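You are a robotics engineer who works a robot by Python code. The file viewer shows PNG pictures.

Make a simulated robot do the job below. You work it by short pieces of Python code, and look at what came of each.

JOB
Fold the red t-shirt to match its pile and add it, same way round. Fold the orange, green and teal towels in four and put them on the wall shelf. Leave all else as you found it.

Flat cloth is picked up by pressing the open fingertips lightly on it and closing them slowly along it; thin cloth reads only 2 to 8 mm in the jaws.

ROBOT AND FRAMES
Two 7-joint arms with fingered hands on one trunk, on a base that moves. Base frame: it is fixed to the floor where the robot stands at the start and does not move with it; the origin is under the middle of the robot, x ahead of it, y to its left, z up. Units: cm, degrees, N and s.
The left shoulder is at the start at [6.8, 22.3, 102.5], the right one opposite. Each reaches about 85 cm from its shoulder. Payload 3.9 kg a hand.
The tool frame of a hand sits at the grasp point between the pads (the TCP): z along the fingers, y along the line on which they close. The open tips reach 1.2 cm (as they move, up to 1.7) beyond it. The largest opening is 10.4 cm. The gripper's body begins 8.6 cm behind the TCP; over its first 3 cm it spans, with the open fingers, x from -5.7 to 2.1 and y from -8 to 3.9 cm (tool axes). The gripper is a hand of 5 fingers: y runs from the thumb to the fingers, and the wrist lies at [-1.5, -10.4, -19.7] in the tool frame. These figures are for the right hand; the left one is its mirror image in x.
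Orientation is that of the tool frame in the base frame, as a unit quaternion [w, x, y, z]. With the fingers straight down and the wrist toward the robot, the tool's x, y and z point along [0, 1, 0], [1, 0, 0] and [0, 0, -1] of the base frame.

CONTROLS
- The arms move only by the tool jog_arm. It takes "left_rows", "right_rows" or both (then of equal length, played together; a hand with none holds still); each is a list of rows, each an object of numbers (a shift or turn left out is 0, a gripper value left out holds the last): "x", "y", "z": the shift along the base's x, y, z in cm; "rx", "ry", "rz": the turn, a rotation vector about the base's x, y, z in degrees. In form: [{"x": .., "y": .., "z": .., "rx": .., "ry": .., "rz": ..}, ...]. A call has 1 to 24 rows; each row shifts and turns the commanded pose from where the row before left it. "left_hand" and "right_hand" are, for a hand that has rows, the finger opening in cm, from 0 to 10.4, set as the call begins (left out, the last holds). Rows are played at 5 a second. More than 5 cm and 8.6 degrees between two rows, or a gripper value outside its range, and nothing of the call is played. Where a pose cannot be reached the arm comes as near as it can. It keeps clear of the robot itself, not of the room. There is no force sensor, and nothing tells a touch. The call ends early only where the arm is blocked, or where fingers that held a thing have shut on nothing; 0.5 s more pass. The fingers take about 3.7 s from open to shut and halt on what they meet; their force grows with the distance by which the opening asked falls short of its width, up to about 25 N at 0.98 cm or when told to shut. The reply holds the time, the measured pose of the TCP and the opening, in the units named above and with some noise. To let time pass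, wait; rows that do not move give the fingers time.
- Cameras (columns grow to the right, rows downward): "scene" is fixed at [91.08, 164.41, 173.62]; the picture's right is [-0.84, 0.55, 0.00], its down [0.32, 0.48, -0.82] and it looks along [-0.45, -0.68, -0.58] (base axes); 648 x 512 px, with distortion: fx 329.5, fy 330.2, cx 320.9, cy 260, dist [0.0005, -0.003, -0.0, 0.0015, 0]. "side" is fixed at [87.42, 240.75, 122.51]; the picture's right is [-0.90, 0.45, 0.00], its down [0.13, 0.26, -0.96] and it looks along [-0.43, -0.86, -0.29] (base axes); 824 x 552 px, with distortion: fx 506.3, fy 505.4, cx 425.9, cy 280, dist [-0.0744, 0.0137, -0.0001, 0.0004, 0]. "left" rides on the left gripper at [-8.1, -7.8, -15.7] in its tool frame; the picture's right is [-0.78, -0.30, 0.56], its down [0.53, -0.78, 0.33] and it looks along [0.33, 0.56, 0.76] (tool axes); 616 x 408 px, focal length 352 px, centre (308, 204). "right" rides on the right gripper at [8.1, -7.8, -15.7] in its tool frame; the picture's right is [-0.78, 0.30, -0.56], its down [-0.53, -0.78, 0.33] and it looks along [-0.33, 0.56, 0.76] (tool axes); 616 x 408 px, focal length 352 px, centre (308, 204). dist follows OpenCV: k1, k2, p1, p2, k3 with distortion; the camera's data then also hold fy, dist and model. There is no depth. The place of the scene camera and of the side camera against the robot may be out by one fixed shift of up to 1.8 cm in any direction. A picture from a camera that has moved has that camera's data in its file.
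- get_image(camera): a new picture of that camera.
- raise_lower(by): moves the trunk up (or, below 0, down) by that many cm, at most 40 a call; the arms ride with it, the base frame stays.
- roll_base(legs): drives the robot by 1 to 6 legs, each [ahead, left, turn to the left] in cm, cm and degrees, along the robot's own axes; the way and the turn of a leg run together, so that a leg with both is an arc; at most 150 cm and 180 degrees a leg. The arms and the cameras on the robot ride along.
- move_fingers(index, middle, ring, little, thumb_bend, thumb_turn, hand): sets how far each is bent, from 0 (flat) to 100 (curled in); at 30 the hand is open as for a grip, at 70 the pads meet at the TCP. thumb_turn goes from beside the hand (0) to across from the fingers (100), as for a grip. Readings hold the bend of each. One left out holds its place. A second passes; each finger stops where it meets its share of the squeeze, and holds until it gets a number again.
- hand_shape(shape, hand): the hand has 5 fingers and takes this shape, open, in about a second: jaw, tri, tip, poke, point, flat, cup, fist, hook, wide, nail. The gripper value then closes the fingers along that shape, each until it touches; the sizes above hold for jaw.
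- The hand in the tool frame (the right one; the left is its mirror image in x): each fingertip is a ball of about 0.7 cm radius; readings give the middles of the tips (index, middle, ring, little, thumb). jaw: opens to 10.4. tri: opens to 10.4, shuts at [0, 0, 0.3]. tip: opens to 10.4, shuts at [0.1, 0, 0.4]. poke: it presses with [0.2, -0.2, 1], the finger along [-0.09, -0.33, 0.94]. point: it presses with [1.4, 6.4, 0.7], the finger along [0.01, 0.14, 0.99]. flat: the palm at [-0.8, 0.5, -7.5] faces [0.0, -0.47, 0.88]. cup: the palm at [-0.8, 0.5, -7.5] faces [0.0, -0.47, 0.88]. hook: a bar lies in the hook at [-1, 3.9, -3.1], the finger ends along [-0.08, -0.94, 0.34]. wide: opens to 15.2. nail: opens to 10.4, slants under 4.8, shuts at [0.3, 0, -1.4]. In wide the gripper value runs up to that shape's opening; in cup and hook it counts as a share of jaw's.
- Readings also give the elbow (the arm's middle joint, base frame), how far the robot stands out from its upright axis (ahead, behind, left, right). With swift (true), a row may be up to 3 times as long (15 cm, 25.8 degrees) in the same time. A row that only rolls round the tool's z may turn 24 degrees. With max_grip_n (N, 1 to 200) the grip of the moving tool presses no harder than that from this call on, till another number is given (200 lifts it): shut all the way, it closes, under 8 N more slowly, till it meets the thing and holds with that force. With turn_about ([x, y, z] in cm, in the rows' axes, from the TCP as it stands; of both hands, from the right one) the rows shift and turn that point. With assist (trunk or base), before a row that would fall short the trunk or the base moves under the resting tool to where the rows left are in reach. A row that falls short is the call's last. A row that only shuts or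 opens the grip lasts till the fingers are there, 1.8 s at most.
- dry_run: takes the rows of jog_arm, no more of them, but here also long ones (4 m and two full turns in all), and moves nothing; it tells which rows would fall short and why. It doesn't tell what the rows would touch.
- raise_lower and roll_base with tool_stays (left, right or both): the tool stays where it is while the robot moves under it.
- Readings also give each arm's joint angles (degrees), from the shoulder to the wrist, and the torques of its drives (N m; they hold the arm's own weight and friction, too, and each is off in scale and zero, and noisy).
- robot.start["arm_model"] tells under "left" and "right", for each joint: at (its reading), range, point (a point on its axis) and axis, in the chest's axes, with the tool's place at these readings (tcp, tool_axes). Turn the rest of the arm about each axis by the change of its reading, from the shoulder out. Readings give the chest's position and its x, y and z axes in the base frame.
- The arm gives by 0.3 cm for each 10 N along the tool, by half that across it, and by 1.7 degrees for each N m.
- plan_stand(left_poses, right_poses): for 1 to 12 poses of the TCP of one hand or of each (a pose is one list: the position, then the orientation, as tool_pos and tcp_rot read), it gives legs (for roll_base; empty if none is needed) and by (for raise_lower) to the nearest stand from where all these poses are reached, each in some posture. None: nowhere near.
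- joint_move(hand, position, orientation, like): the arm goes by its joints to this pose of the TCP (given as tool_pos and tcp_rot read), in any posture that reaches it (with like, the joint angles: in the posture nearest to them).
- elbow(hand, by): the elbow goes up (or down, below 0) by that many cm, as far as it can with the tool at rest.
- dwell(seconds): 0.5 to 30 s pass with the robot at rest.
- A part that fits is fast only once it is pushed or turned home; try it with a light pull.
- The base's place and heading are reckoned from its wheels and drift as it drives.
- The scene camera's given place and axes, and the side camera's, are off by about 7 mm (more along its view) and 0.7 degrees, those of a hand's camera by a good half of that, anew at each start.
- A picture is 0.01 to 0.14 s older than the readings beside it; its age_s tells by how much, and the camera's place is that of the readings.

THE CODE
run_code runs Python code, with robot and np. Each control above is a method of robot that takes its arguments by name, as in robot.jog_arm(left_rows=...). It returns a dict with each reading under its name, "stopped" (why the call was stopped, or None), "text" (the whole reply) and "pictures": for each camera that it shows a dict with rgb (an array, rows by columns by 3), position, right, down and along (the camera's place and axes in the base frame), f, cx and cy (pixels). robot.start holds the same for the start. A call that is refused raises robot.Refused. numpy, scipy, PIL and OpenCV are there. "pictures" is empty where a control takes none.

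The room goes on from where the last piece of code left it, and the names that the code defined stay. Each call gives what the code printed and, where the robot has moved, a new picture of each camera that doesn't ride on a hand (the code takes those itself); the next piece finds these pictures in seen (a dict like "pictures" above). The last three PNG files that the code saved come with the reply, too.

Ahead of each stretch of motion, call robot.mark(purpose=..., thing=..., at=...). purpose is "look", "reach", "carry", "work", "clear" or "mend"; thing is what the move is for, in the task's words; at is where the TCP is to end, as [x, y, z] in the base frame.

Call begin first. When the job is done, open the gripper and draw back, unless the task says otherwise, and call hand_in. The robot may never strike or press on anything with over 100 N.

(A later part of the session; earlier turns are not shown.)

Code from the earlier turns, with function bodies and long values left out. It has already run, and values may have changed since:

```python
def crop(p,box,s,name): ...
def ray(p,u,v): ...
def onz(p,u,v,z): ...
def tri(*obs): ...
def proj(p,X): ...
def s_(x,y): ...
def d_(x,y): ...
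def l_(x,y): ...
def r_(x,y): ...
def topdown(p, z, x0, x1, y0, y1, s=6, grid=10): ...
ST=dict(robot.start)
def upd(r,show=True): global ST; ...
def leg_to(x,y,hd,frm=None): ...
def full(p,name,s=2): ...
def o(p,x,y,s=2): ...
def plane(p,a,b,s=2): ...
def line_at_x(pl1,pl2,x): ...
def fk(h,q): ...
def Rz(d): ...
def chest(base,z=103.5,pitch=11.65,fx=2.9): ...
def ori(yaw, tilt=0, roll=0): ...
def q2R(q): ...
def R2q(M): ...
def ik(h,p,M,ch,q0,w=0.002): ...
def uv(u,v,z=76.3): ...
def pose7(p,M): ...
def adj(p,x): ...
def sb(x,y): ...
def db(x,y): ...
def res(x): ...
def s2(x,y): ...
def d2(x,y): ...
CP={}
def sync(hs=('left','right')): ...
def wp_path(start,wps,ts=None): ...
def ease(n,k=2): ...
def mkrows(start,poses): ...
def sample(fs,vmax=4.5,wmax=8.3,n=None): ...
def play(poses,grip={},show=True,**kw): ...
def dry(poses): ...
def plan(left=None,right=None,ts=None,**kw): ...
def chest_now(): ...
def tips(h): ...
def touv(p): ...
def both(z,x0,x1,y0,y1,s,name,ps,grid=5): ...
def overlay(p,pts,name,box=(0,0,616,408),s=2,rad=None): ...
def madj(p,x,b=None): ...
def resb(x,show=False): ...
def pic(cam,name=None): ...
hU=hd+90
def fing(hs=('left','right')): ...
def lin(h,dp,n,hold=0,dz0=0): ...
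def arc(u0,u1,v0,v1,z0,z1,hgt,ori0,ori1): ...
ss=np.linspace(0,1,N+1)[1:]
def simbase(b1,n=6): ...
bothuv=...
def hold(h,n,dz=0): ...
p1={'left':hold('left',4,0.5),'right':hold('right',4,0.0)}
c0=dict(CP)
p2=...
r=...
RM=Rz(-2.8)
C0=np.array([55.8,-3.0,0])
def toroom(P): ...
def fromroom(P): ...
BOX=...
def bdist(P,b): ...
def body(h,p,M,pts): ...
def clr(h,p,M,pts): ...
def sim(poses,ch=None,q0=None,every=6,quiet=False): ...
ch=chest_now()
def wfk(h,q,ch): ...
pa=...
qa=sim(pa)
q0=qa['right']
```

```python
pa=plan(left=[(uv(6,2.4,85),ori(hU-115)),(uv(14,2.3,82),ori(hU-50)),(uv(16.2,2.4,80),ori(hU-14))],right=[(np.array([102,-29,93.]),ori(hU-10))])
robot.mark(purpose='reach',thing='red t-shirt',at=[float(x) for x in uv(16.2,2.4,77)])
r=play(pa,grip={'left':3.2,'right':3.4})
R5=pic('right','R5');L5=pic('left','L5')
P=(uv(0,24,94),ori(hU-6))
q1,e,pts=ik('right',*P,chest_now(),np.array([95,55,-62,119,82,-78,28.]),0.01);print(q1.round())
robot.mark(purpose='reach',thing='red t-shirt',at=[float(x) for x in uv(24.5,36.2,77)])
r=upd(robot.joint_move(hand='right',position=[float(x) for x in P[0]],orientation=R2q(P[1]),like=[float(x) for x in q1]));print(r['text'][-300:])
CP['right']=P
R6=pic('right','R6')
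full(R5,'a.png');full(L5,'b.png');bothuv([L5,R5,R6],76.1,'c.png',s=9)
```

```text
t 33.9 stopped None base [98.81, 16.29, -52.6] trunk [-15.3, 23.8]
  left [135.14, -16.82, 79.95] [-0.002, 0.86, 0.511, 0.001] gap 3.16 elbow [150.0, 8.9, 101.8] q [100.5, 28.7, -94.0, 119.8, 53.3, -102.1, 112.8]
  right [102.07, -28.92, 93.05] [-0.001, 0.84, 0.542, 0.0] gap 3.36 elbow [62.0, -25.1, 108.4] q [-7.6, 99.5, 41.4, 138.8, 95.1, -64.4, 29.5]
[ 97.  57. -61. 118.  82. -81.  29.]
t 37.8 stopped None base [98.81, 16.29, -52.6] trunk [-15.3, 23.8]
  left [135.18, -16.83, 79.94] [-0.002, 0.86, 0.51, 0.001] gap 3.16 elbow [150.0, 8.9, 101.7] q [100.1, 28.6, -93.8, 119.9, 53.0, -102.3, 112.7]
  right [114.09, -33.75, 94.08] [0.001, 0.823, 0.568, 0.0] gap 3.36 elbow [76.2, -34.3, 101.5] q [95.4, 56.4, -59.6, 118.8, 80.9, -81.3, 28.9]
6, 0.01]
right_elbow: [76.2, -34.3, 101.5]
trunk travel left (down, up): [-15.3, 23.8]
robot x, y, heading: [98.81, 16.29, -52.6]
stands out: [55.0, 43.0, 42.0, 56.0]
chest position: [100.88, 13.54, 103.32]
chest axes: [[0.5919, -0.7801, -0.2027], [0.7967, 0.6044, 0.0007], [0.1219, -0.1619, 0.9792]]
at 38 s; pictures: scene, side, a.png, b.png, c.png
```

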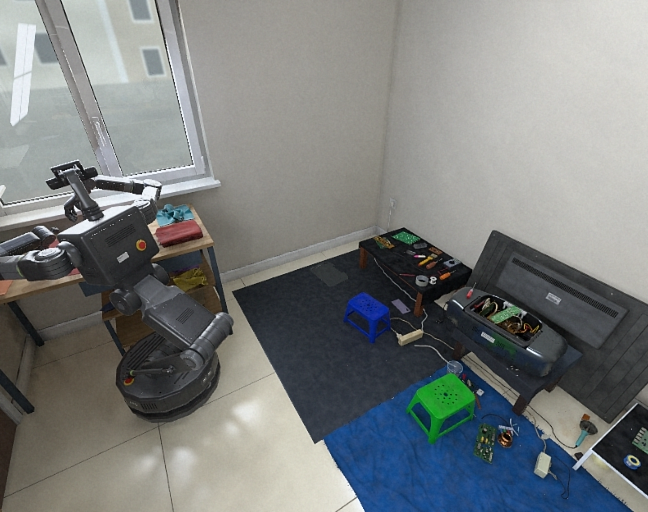

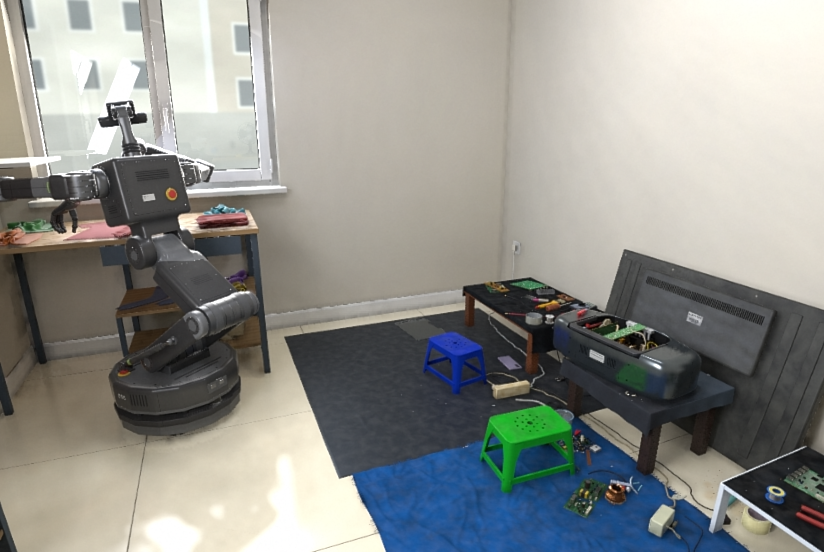

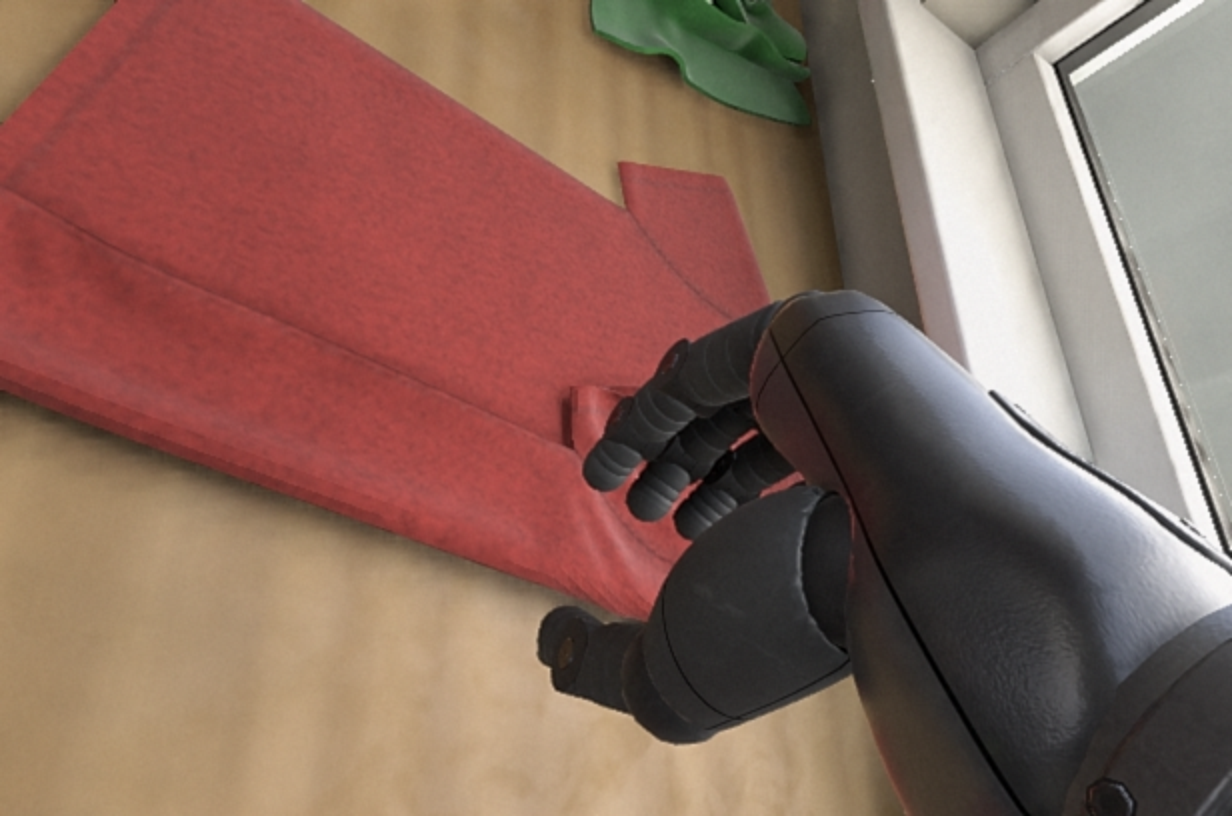

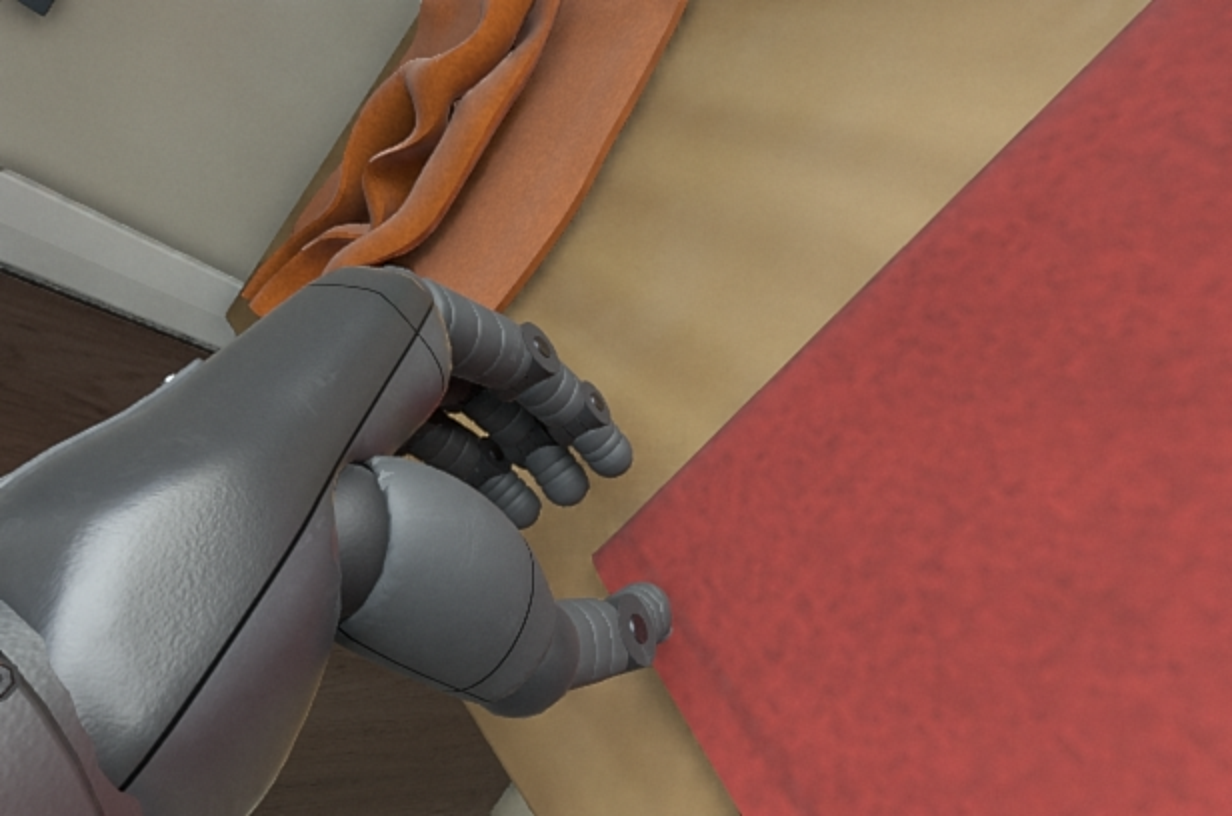

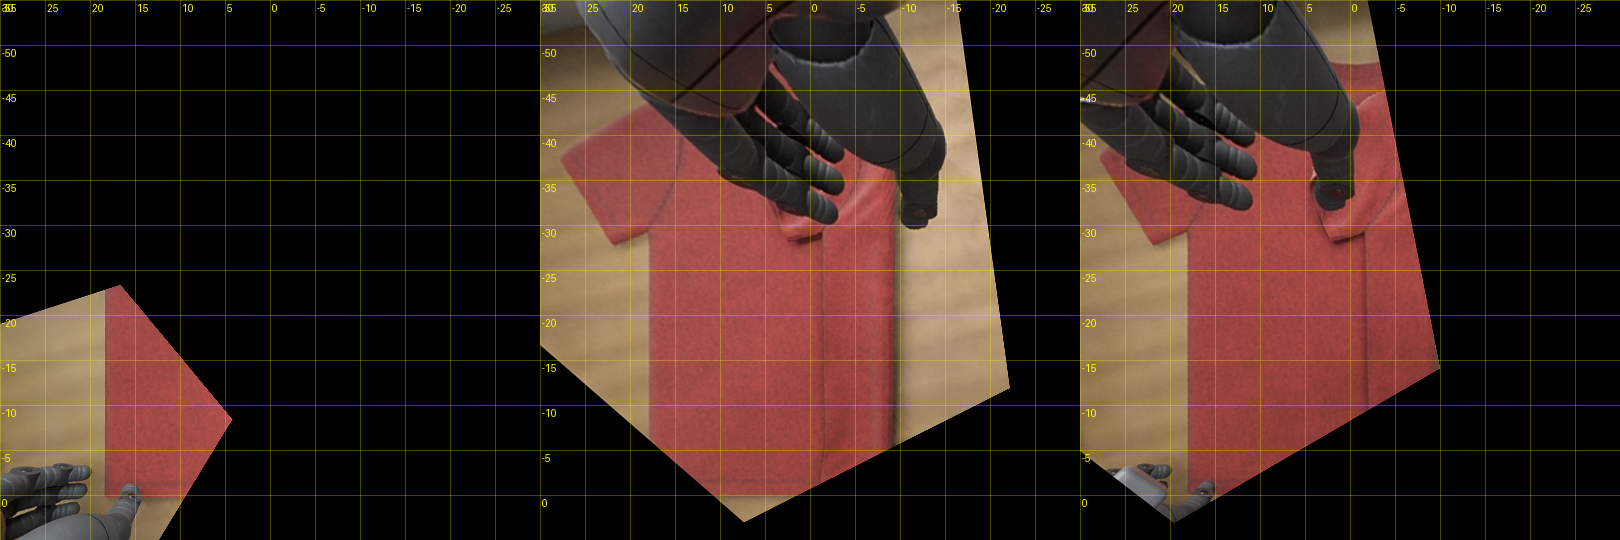

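```python
def ydir(M): return M[:,1]*np.array([1,1,0])/np.linalg.norm(M[:2,1])
gl=(uv(16.4,2.6,76.95),ori(hU-14));gr=(uv(23.8,35.3,76.95),ori(hU))
up=lambda P,dz:(P[0]+np.array([0,0,dz]),P[1])
p1=plan(left=[up(gl,2.6),up(gl,2.2)],right=[(uv(19,33.5,85),ori(hU)),up(gr,2.2)],vmax=4)
p1={h:p1[h]+[up(g,d) for d in (1.3,0.6,0.15,0,0)] for h,g in (('left',gl),('right',gr))}
r=dry(p1);qq=sim(p1,quiet=True)
fl=arc(15.05,6.45,2.3,2.3,77.2,78.6,3.0,(hU-14,0,0),(hU-18,15,0))
fr=arc(22.35,-0.5,35.3,35.3,77.2,80.0,8.6,(hU,0,0),(hU,35,0))
pf={'left':[fl(s) for s in ss],'right':[fr(s) for s in ss]};sim(pf,q0=qq)
if 'every row' in r['text']:
    r=play(p1);fing()
    robot.mark(purpose='work',thing='red t-shirt',at=[float(x) for x in fr(1)[0]])
    r=play({'left':lin('left',-ydir(gl[1])*1.4,5,3),'right':lin('right',-ydir(gr[1])*1.45,5,3)},grip={'left':0,'right':0},show=False);fing()
    dry(pf)
    R4=pic('right','R4');L4=pic('left','L4')
    full(R4,'a.png');full(L4,'b.png')
```

```text
16 rows: every row is in reach
left fingertips at the last pose, as now bent (base frame): [[137.1, -18.7, 76.5], [137.9, -17.2, 76.5], [138.7, -15.7, 76.8], [139.6, -14.5, 78.1], [133.2, -15.9, 76.6]]
right fingertips at the last pose, as now bent (base frame): [[136.7, -50.7, 76.5], [136.3, -52.3, 76.5], [136.0, -53.9, 76.8], [135.7, -55.4, 78.1], [131.8, -50.0, 76.6]]
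left maxerr 0.0 clear {'shelf': (7.4, 1), 'table': (3.4, 14)}
right maxerr 0.0 clear {'sill': (3.4, 10), 'table': (3.4, 14)}
  l 0 [134. -16.  78.] q [  98.   27.  -96.  121.   50. -103.  116.] err 0.0 elb [150.   8. 100.] wr [125. -10.  97.]
  l 6 [131. -16.  81.] q [ 100.   22.  -95.  126.   50. -111.  121.] err 0.0 elb [148.   6. 101.] wr [121.  -8.  99.]
  l 12 [127. -15.  81.] q [ 106.   13. -103.  129.   53. -113.  134.] err 0.0 elb [145.   2. 104.] wr [116.  -6.  98.]
  l 17 [126. -14.  79.] q [ 108.    6. -111.  129.   52. -113.  143.] err 0.0 elb [142.  -1. 105.] wr [114.  -5.  95.]
left maxerr 0.0 clear {'shelf': (3.3, 17), 'table': (4.3, 0)}
  r 0 [132. -50.  79.] q [ 88.  22. -66.  52.  77. -58. -14.] err 0.0 elb [ 95. -34.  96.] wr [121. -49.  98.]
  r 6 [125. -48.  86.] q [ 84.  43. -60.  83.  78. -55.  -4.] err 0.0 elb [ 83. -35.  96.] wr [111. -46. 103.]
  r 12 [115. -46.  86.] q [ 68.  66. -54. 105.  86. -36.  -7.] err 0.0 elb [ 70. -31.  95.] wr [ 98. -43.  99.]
  r 17 [111. -44.  80.] q [ 44.  75. -45. 108. 113. -14. -41.] err 0.0 elb [ 65. -27.  95.] wr [ 91. -41.  90.]
right maxerr 0.0 clear {'sill': (3.9, 0), 'table': (5.4, 17), 'pile': (7.3, 17)}
t 41.4 stopped None base [98.81, 16.29, -52.6] trunk [-15.3, 23.8]
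  left [135.31, -17.13, 77.26] [-0.003, 0.861, 0.509, -0.002] gap 3.1 elbow [149.8, 8.9, 100.1] q [97.0, 28.3, -95.7, 118.3, 49.1, -100.2, 113.0]
  right [134.31, -50.6, 77.19] [0.002, 0.791, 0.612, 0.0] gap 3.48 elbow [98.8, -32.0, 95.9] q [87.8, 15.3, -64.0, 40.7, 76.3, -58.3, -20.0]
left cmd [135.34 -17.12  76.95] meas [135.31, -17.13, 77.26] gap 3.1 [[-0.47, 2.23, 0.35], [1.12, 2.3, 0.35], [2.76, 2.3, 0.05], [4.3, 2.55, -1.26], [0.1, -2.26, 0.33]] [58.0, 58.0, 58.0, 58.0, 59.0, 100.0] [12.02, -1.16, 3.01, -0.11, -0.01, -0.08, 0.31]
right cmd [134.24 -50.63  76.95] meas [134.31, -50.6, 77.19] gap 3.48 [[0.58, 2.43, 0.47], [-1.09, 2.41, 0.41], [-2.72, 2.45, 0.18], [-4.3, 2.56, -1.24], [-0.06, -2.49, 0.27]] [57.0, 57.0, 57.0, 57.0, 57.0, 100.0] [16.64, -0.18, 3.85, 2.25, 0.24, 0.26, -0.06]
left cmd [134.11 -16.45  76.95] meas [134.04, -16.57, 77.31] gap 0.0 [[-0.62, -0.19, 0.38], [1.15, 0.28, 0.51], [2.76, 0.01, -0.08], [4.27, 0.1, -1.2], [0.08, -0.53, 0.3]] [72.0, 70.0, 72.0, 72.0, 70.0, 100.0] [11.13, -1.34, 2.18, -0.42, 0.57, -0.6, 0.21]
right cmd [132.84 -50.27  76.95] meas [132.9, -50.29, 77.24] gap 0.0 [[0.57, 0.35, 0.4], [-1.1, 0.09, 0.47], [-2.65, 0.02, 0.13], [-4.32, 0.26, -1.16], [0.12, -0.85, 0.45]] [69.0, 71.0, 72.0, 72.0, 70.0, 100.0] [16.01, 1.43, 4.12, 1.95, -0.11, 0.37, -0.12]
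18 rows: every row is in reach
left fingertips at the last pose, as now bent (base frame): [[125.4, -14.8, 78.2], [126.7, -13.5, 78.2], [127.2, -11.9, 78.6], [127.9, -10.6, 79.8], [125.5, -14.0, 78.1]]
right fingertips at the last pose, as now bent (base frame): [[111.4, -44.1, 79.9], [110.7, -45.6, 79.7], [110.1, -47.1, 79.9], [109.1, -48.5, 81.1], [110.2, -44.3, 79.2]]
at 44 s; pictures: scene, side, a.png, b.png
```

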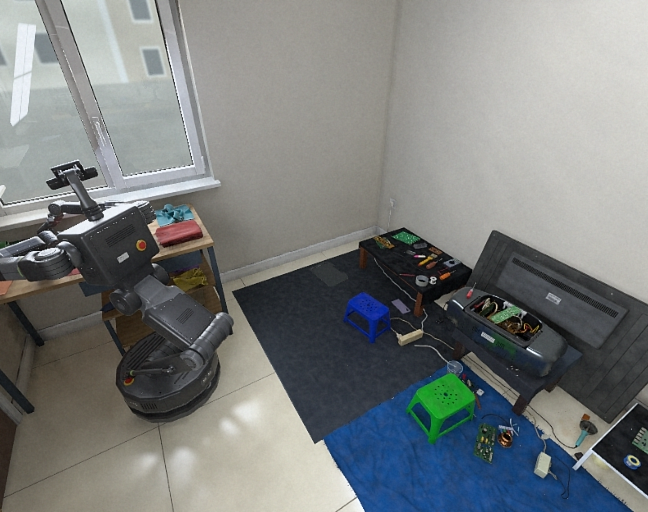

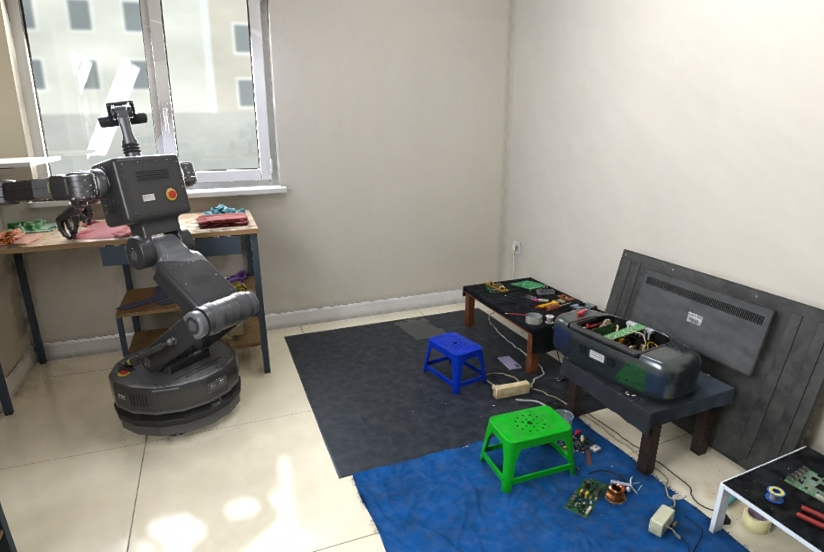

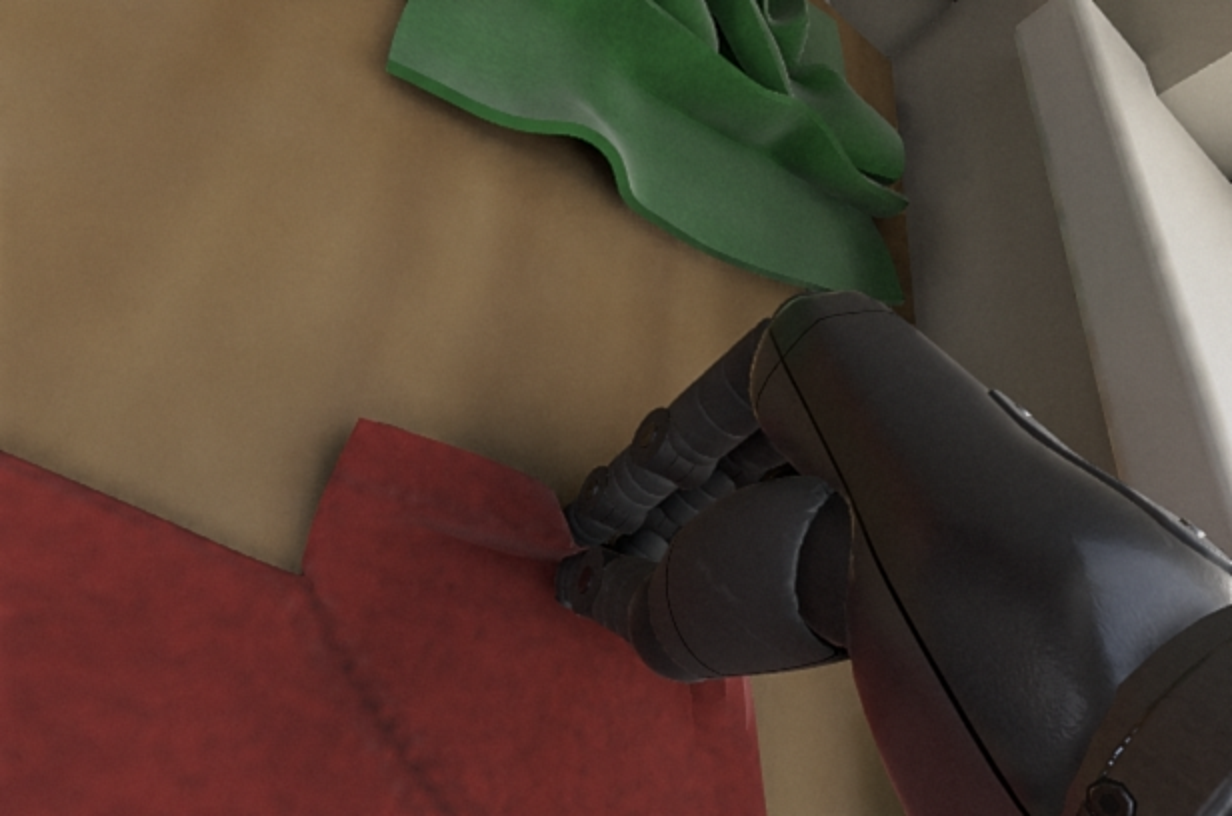

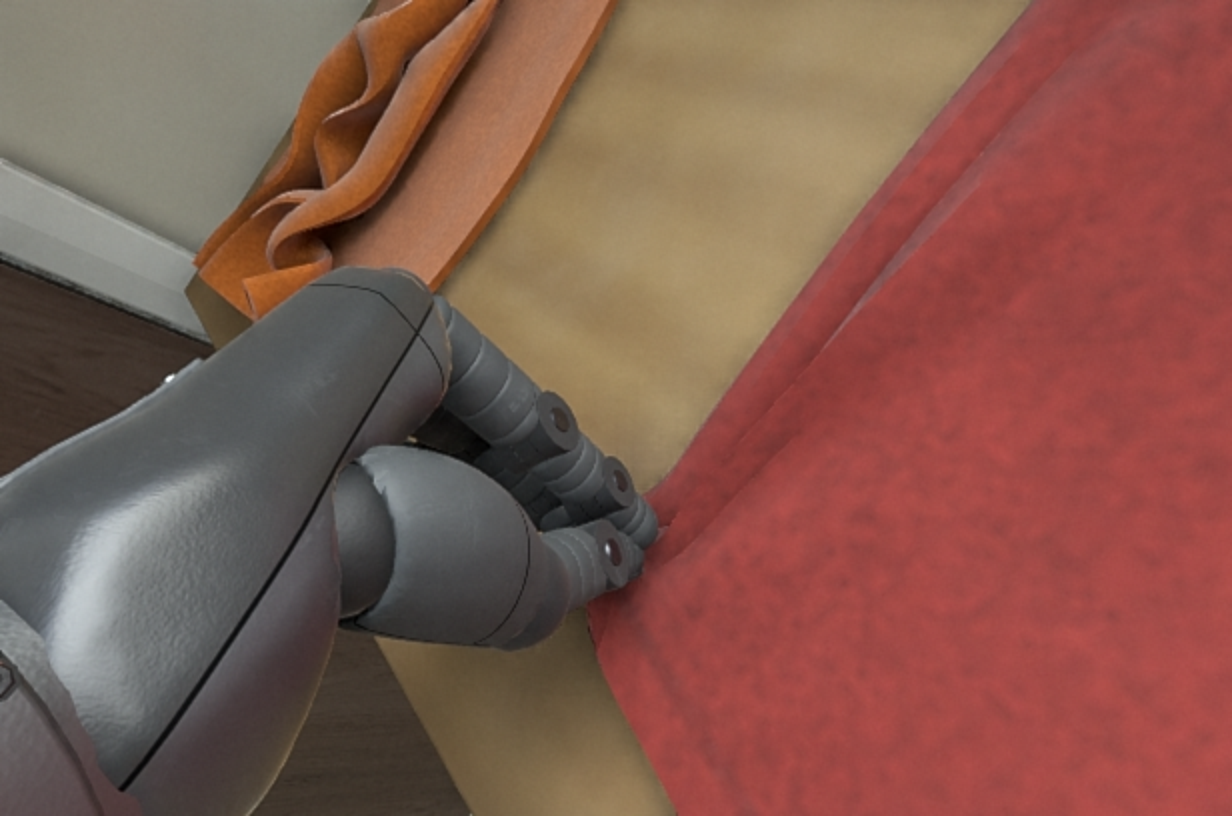

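```python
fl=arc(15.05,6.45,2.3,2.3,77.2,78.6,3.0,(hU-14,0,0),(hU-24,10,0))
pf={'left':[fl(s) for s in ss],'right':[fr(s) for s in ss]};sim(pf,quiet=True)
r=play({h:pf[h][:6] for h in pf},show=False);fing()
R4=pic('right','R4');L4=pic('left','L4')
full(R4,'a.png');full(L4,'b.png');crop(pic('side'),(30,180,150,260),8,'c.png')
```

```text
left maxerr 0.0 clear {'shelf': (7.2, 17), 'table': (4.3, 0)}
right maxerr 0.0 clear {'sill': (3.9, 0), 'table': (5.4, 17), 'pile': (7.3, 17)}
left cmd [131.85 -15.9   80.26] meas [131.78, -15.92, 80.26] gap 0.0 [[-0.6, -0.04, 0.31], [1.31, 0.35, 0.55], [2.76, 0.01, -0.08], [4.27, 0.1, -1.2], [0.21, -0.35, 0.26]] [71.0, 70.0, 72.0, 72.0, 71.0, 100.0] [14.14, -1.89, 4.39, -0.47, -0.98, -0.62, 0.36]
right cmd [126.85 -48.7   85.58] meas [126.84, -48.68, 85.62] gap 0.0 [[0.63, 0.42, 0.4], [-1.09, -0.01, 0.4], [-2.65, 0.02, 0.13], [-4.32, 0.26, -1.16], [0.12, -0.85, 0.31]] [69.0, 72.0, 72.0, 72.0, 71.0, 100.0] [16.57, 1.31, 7.41, 1.81, 0.25, 0.8, -0.07]
at 46 s; pictures: scene, side, a.png, b.png, c.png
```

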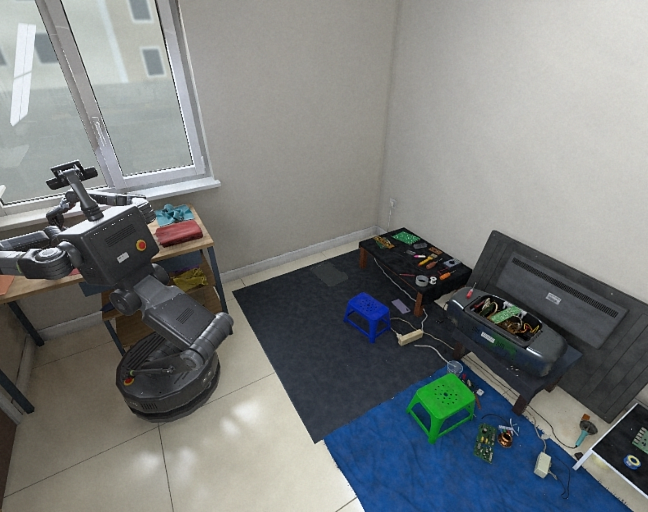

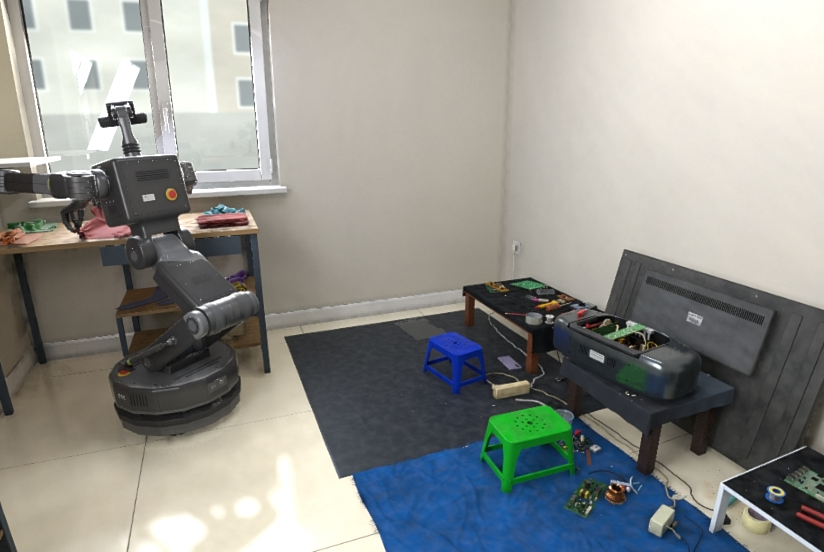

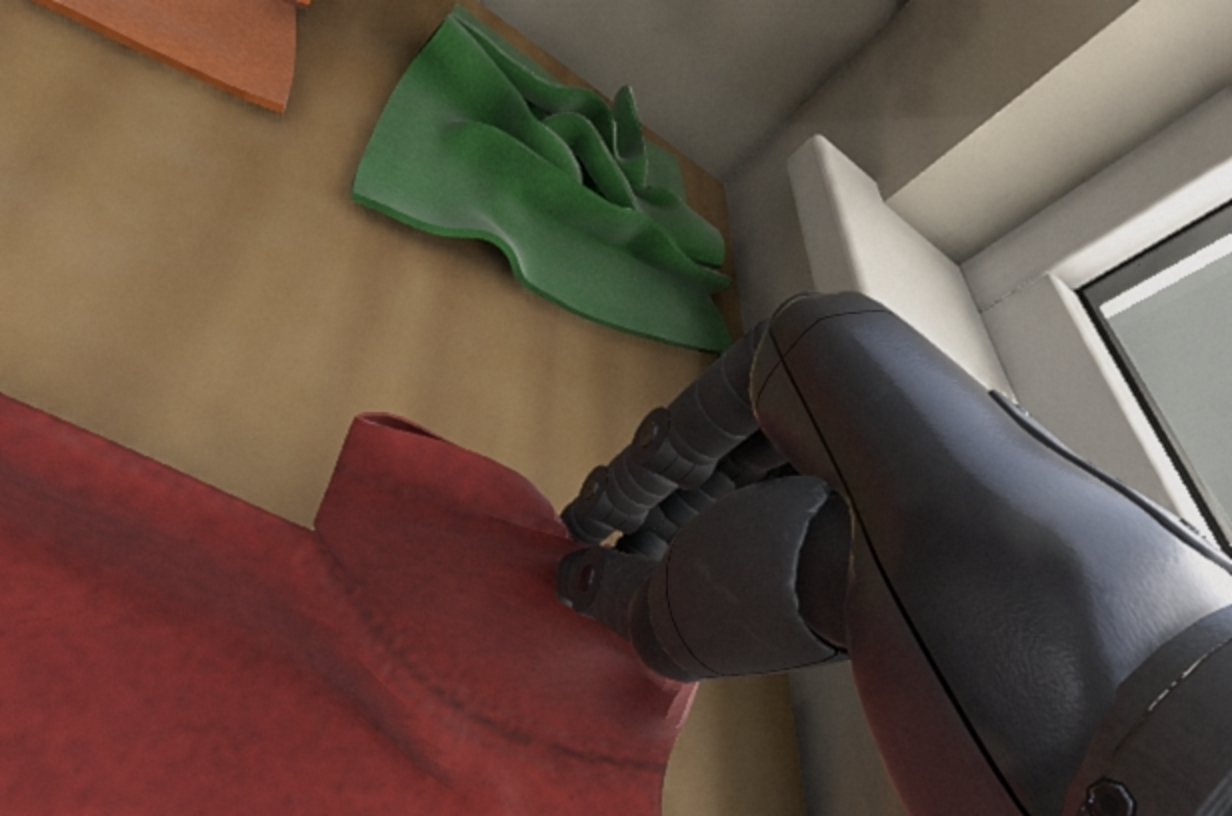

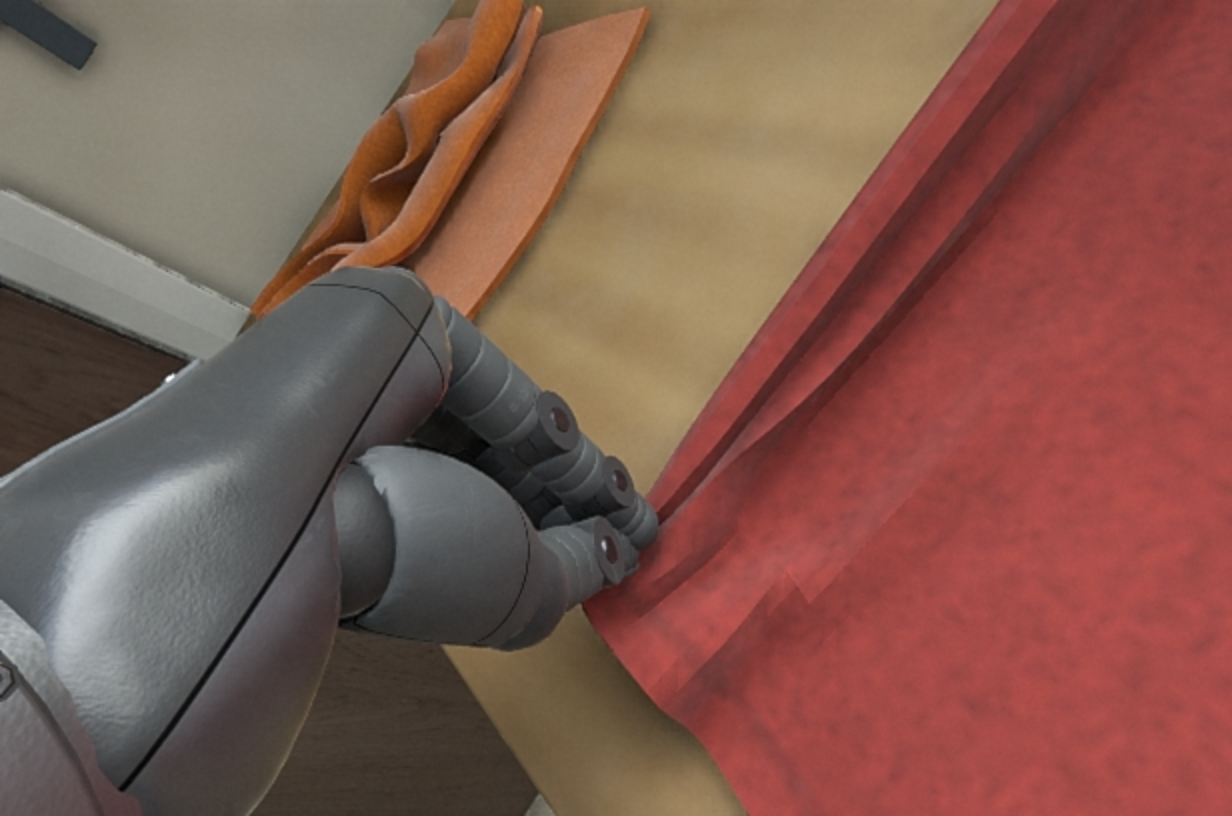

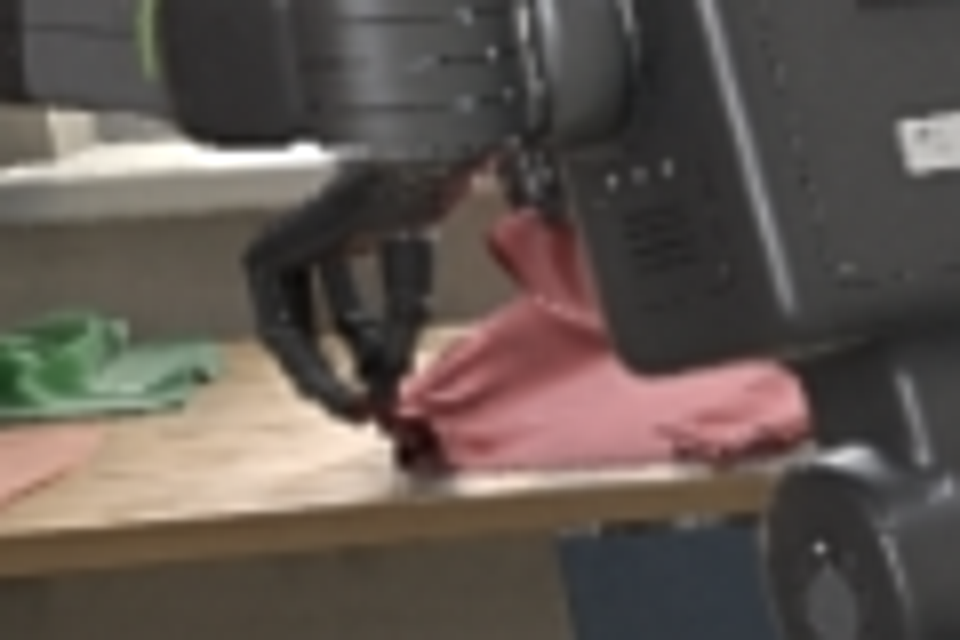

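```python
r=play({h:pf[h][6:] for h in pf});fing()
R4=pic('right','R4');L4=pic('left','L4')
full(R4,'a.png');full(L4,'b.png');bothuv([L4,R4],76.5,'c.png')
```

```text
t 48.6 stopped None base [98.81, 16.29, -52.6] trunk [-15.3, 23.8]
  left [125.72, -14.34, 78.58] [0.078, 0.899, 0.429, 0.04] gap 0.0 elbow [143.5, 0.9, 107.8] q [112.3, 10.1, -112.0, 131.6, 52.1, -102.9, 137.0]
  right [110.63, -44.57, 80.01] [0.237, 0.754, 0.583, 0.185] gap 0.0 elbow [64.5, -27.0, 95.0] q [45.2, 75.0, -46.9, 108.2, 114.1, -13.7, -42.1]
left cmd [125.79 -14.32  78.6 ] meas [125.72, -14.34, 78.58] gap 0.0 [[-0.6, -0.04, 0.31], [1.27, 0.47, 0.59], [2.76, 0.01, -0.08], [4.27, 0.1, -1.2], [0.23, -0.35, 0.21]] [71.0, 69.0, 72.0, 72.0, 70.0, 100.0] [13.0, -0.78, 3.94, -0.43, -0.6, -0.69, 0.3]
right cmd [110.73 -44.5   80.  ] meas [110.63, -44.57, 80.01] gap 0.0 [[0.71, 0.36, 0.52], [-1.09, -0.01, 0.4], [-2.65, 0.02, 0.13], [-4.32, 0.26, -1.16], [0.12, -0.85, 0.31]] [69.0, 72.0, 72.0, 72.0, 71.0, 100.0] [8.92, 8.6, 7.59, 1.68, 0.17, 0.74, 0.0]
at 49 s; pictures: scene, side, a.png, b.png, c.png
```

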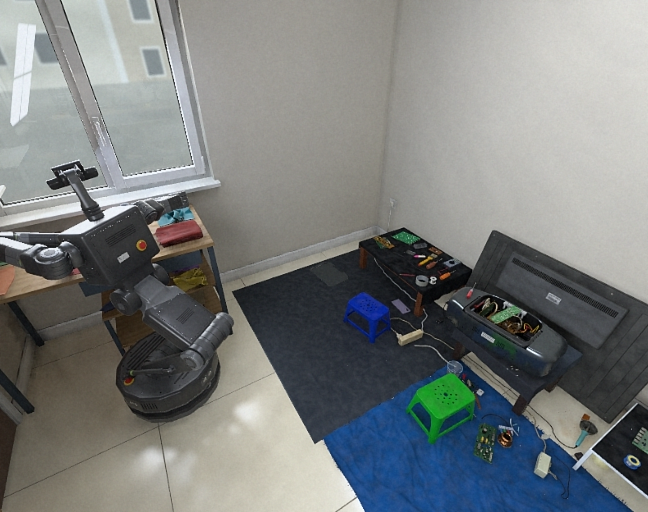

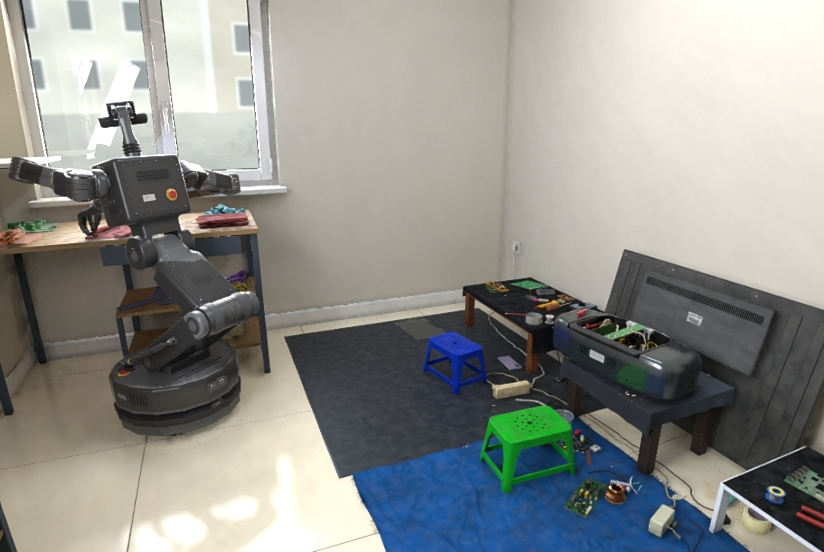

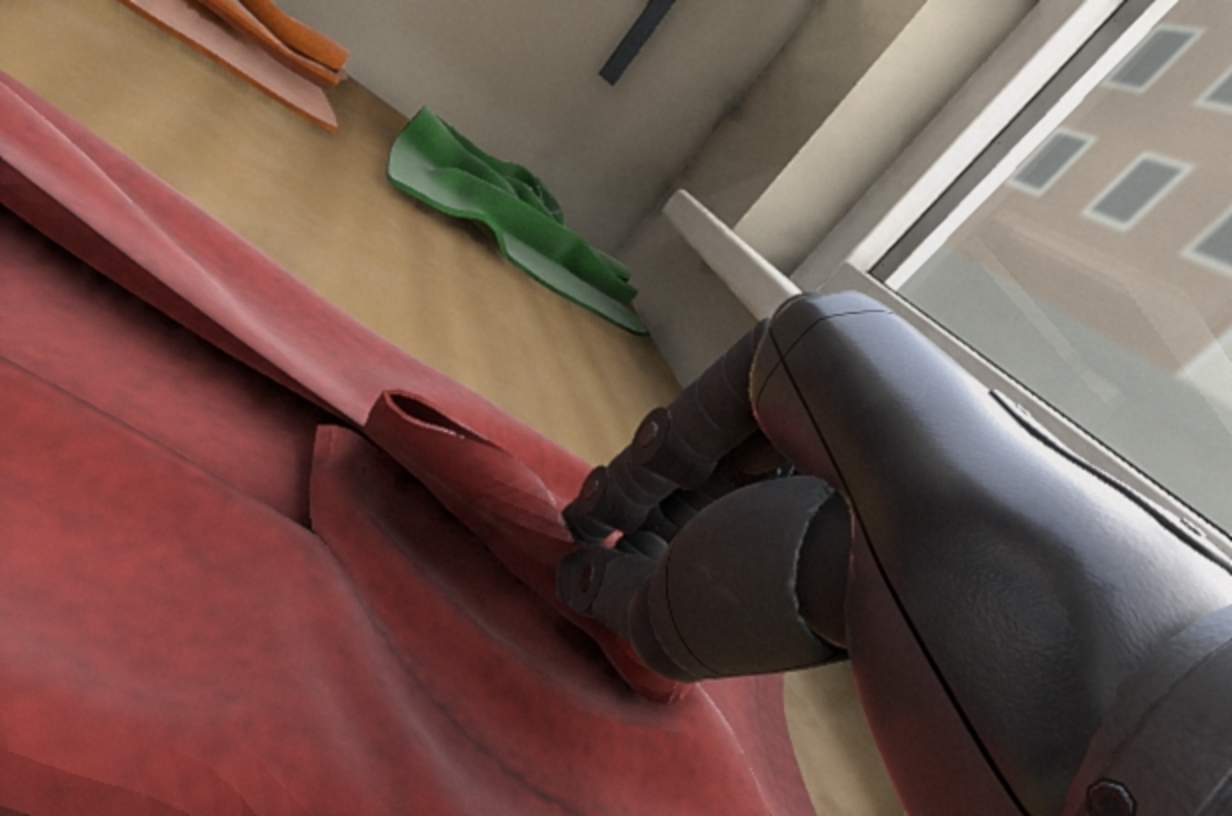

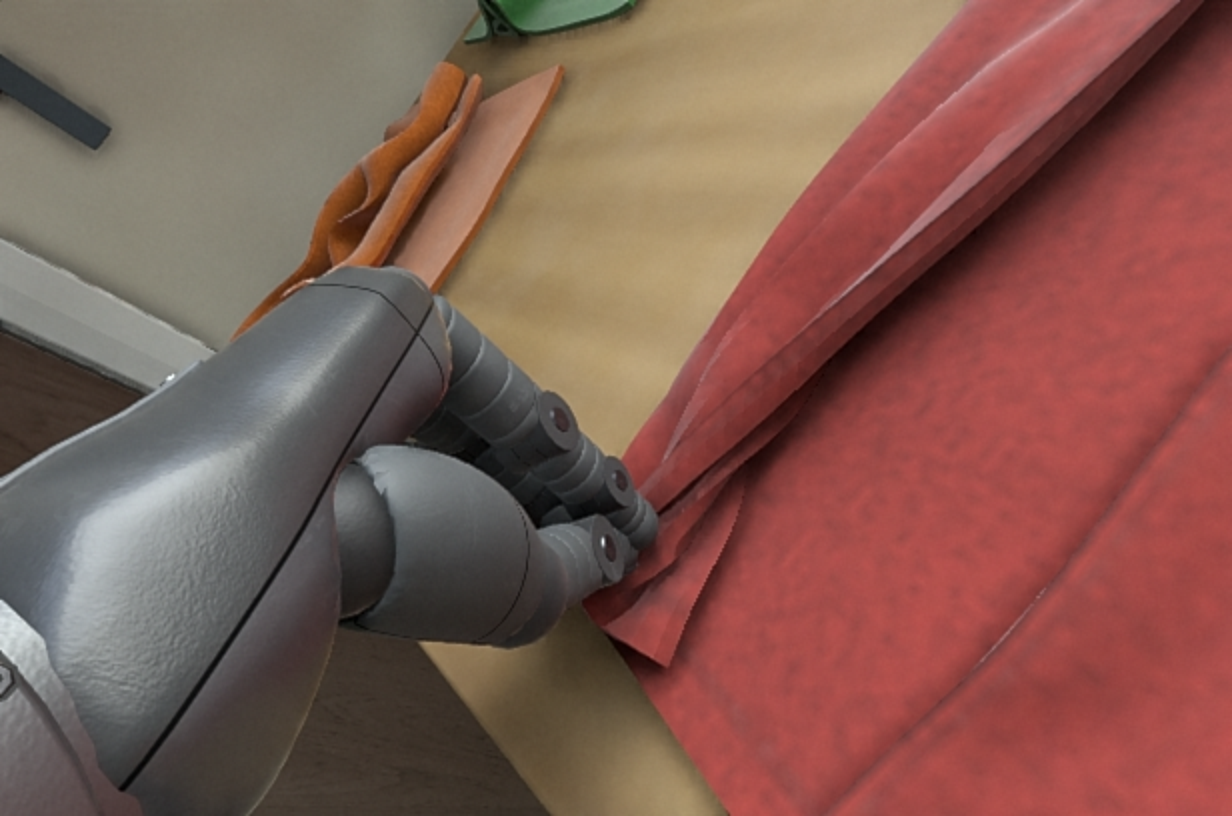

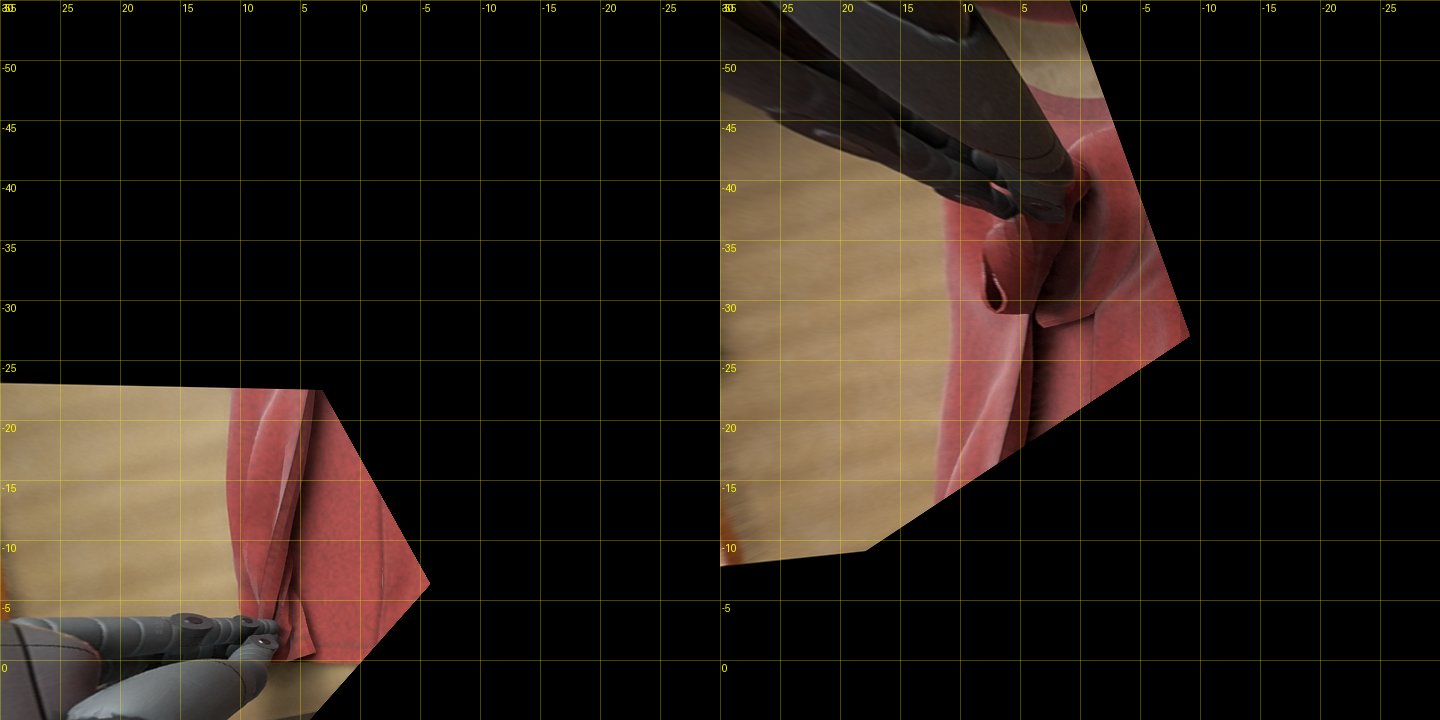

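```python
r=play(plan(left=[(uv(5.1,2.3,78.3),ori(hU-26,12))],right=[(uv(-1.7,35.3,79.6),ori(hU,38))],n=4),show=False)
robot.mark(purpose='clear',thing='red t-shirt',at=[float(x) for x in uv(-3,25,92)])
p1={'left':hold('left',4,0.2),'right':hold('right',4,0.5)}
c0=dict(CP)
for h in p1: CP[h]=p1[h][-1]
p2=plan(left=[(uv(2.3,2.4,78.3),ori(hU-30,6)),(uv(0,2.6,78.5),ori(hU-36,0)),(uv(3,6,88),ori(hU-70,0))],
        right=[(uv(-5,35,79.8),ori(hU,22)),(uv(-8.5,34.5,80),ori(hU-8,10)),(uv(-8,27,92),ori(hU-50,0))],ts=[.3,.55,1],vmax=3,n=12)
CP.update(c0)
pa={h:p1[h]+p2[h] for h in p1};r=dry(pa);sim(pa,quiet=True)
if 'every row' in r['text']:
    r=play(pa,grip={'left':2.6,'right':2.8})
    R4=pic('right','R7');L4=pic('left','L7')
    full(R4,'a.png');full(L4,'b.png');bothuv([L4,R4],76.6,'c.png')
```

```text
22 rows: every row is in reach
left fingertips at the last pose, as now bent (base frame): [[120.9, -17.0, 87.7], [122.8, -17.4, 87.4], [124.2, -16.8, 88.0], [125.7, -16.7, 89.2], [121.6, -16.7, 87.8]]
right fingertips at the last pose, as now bent (base frame): [[106.4, -34.6, 91.5], [104.6, -35.0, 91.6], [103.1, -35.7, 91.9], [101.8, -36.6, 93.2], [105.3, -33.8, 91.7]]
left maxerr 0.0 clear {'shelf': (3.9, 11), 'table': (5.0, 12)}
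right maxerr 0.0 clear {'table': (4.7, 0), 'pile': (6.0, 0)}
t 55.2 stopped None base [98.81, 16.29, -52.6] trunk [-15.3, 23.8]
  left [121.44, -17.09, 88.08] [-0.001, 0.999, 0.045, 0.003] gap 2.5 elbow [147.7, 8.5, 113.3] q [122.6, 24.8, -98.5, 128.6, 68.3, -68.6, 79.6]
  right [105.46, -34.62, 92.04] [-0.001, 0.976, 0.219, -0.001] gap 2.98 elbow [73.2, -33.1, 99.2] q [85.6, 61.2, -49.6, 133.8, 64.7, -106.1, 70.8]
at 55 s; pictures: scene, side, a.png, b.png, c.png
```

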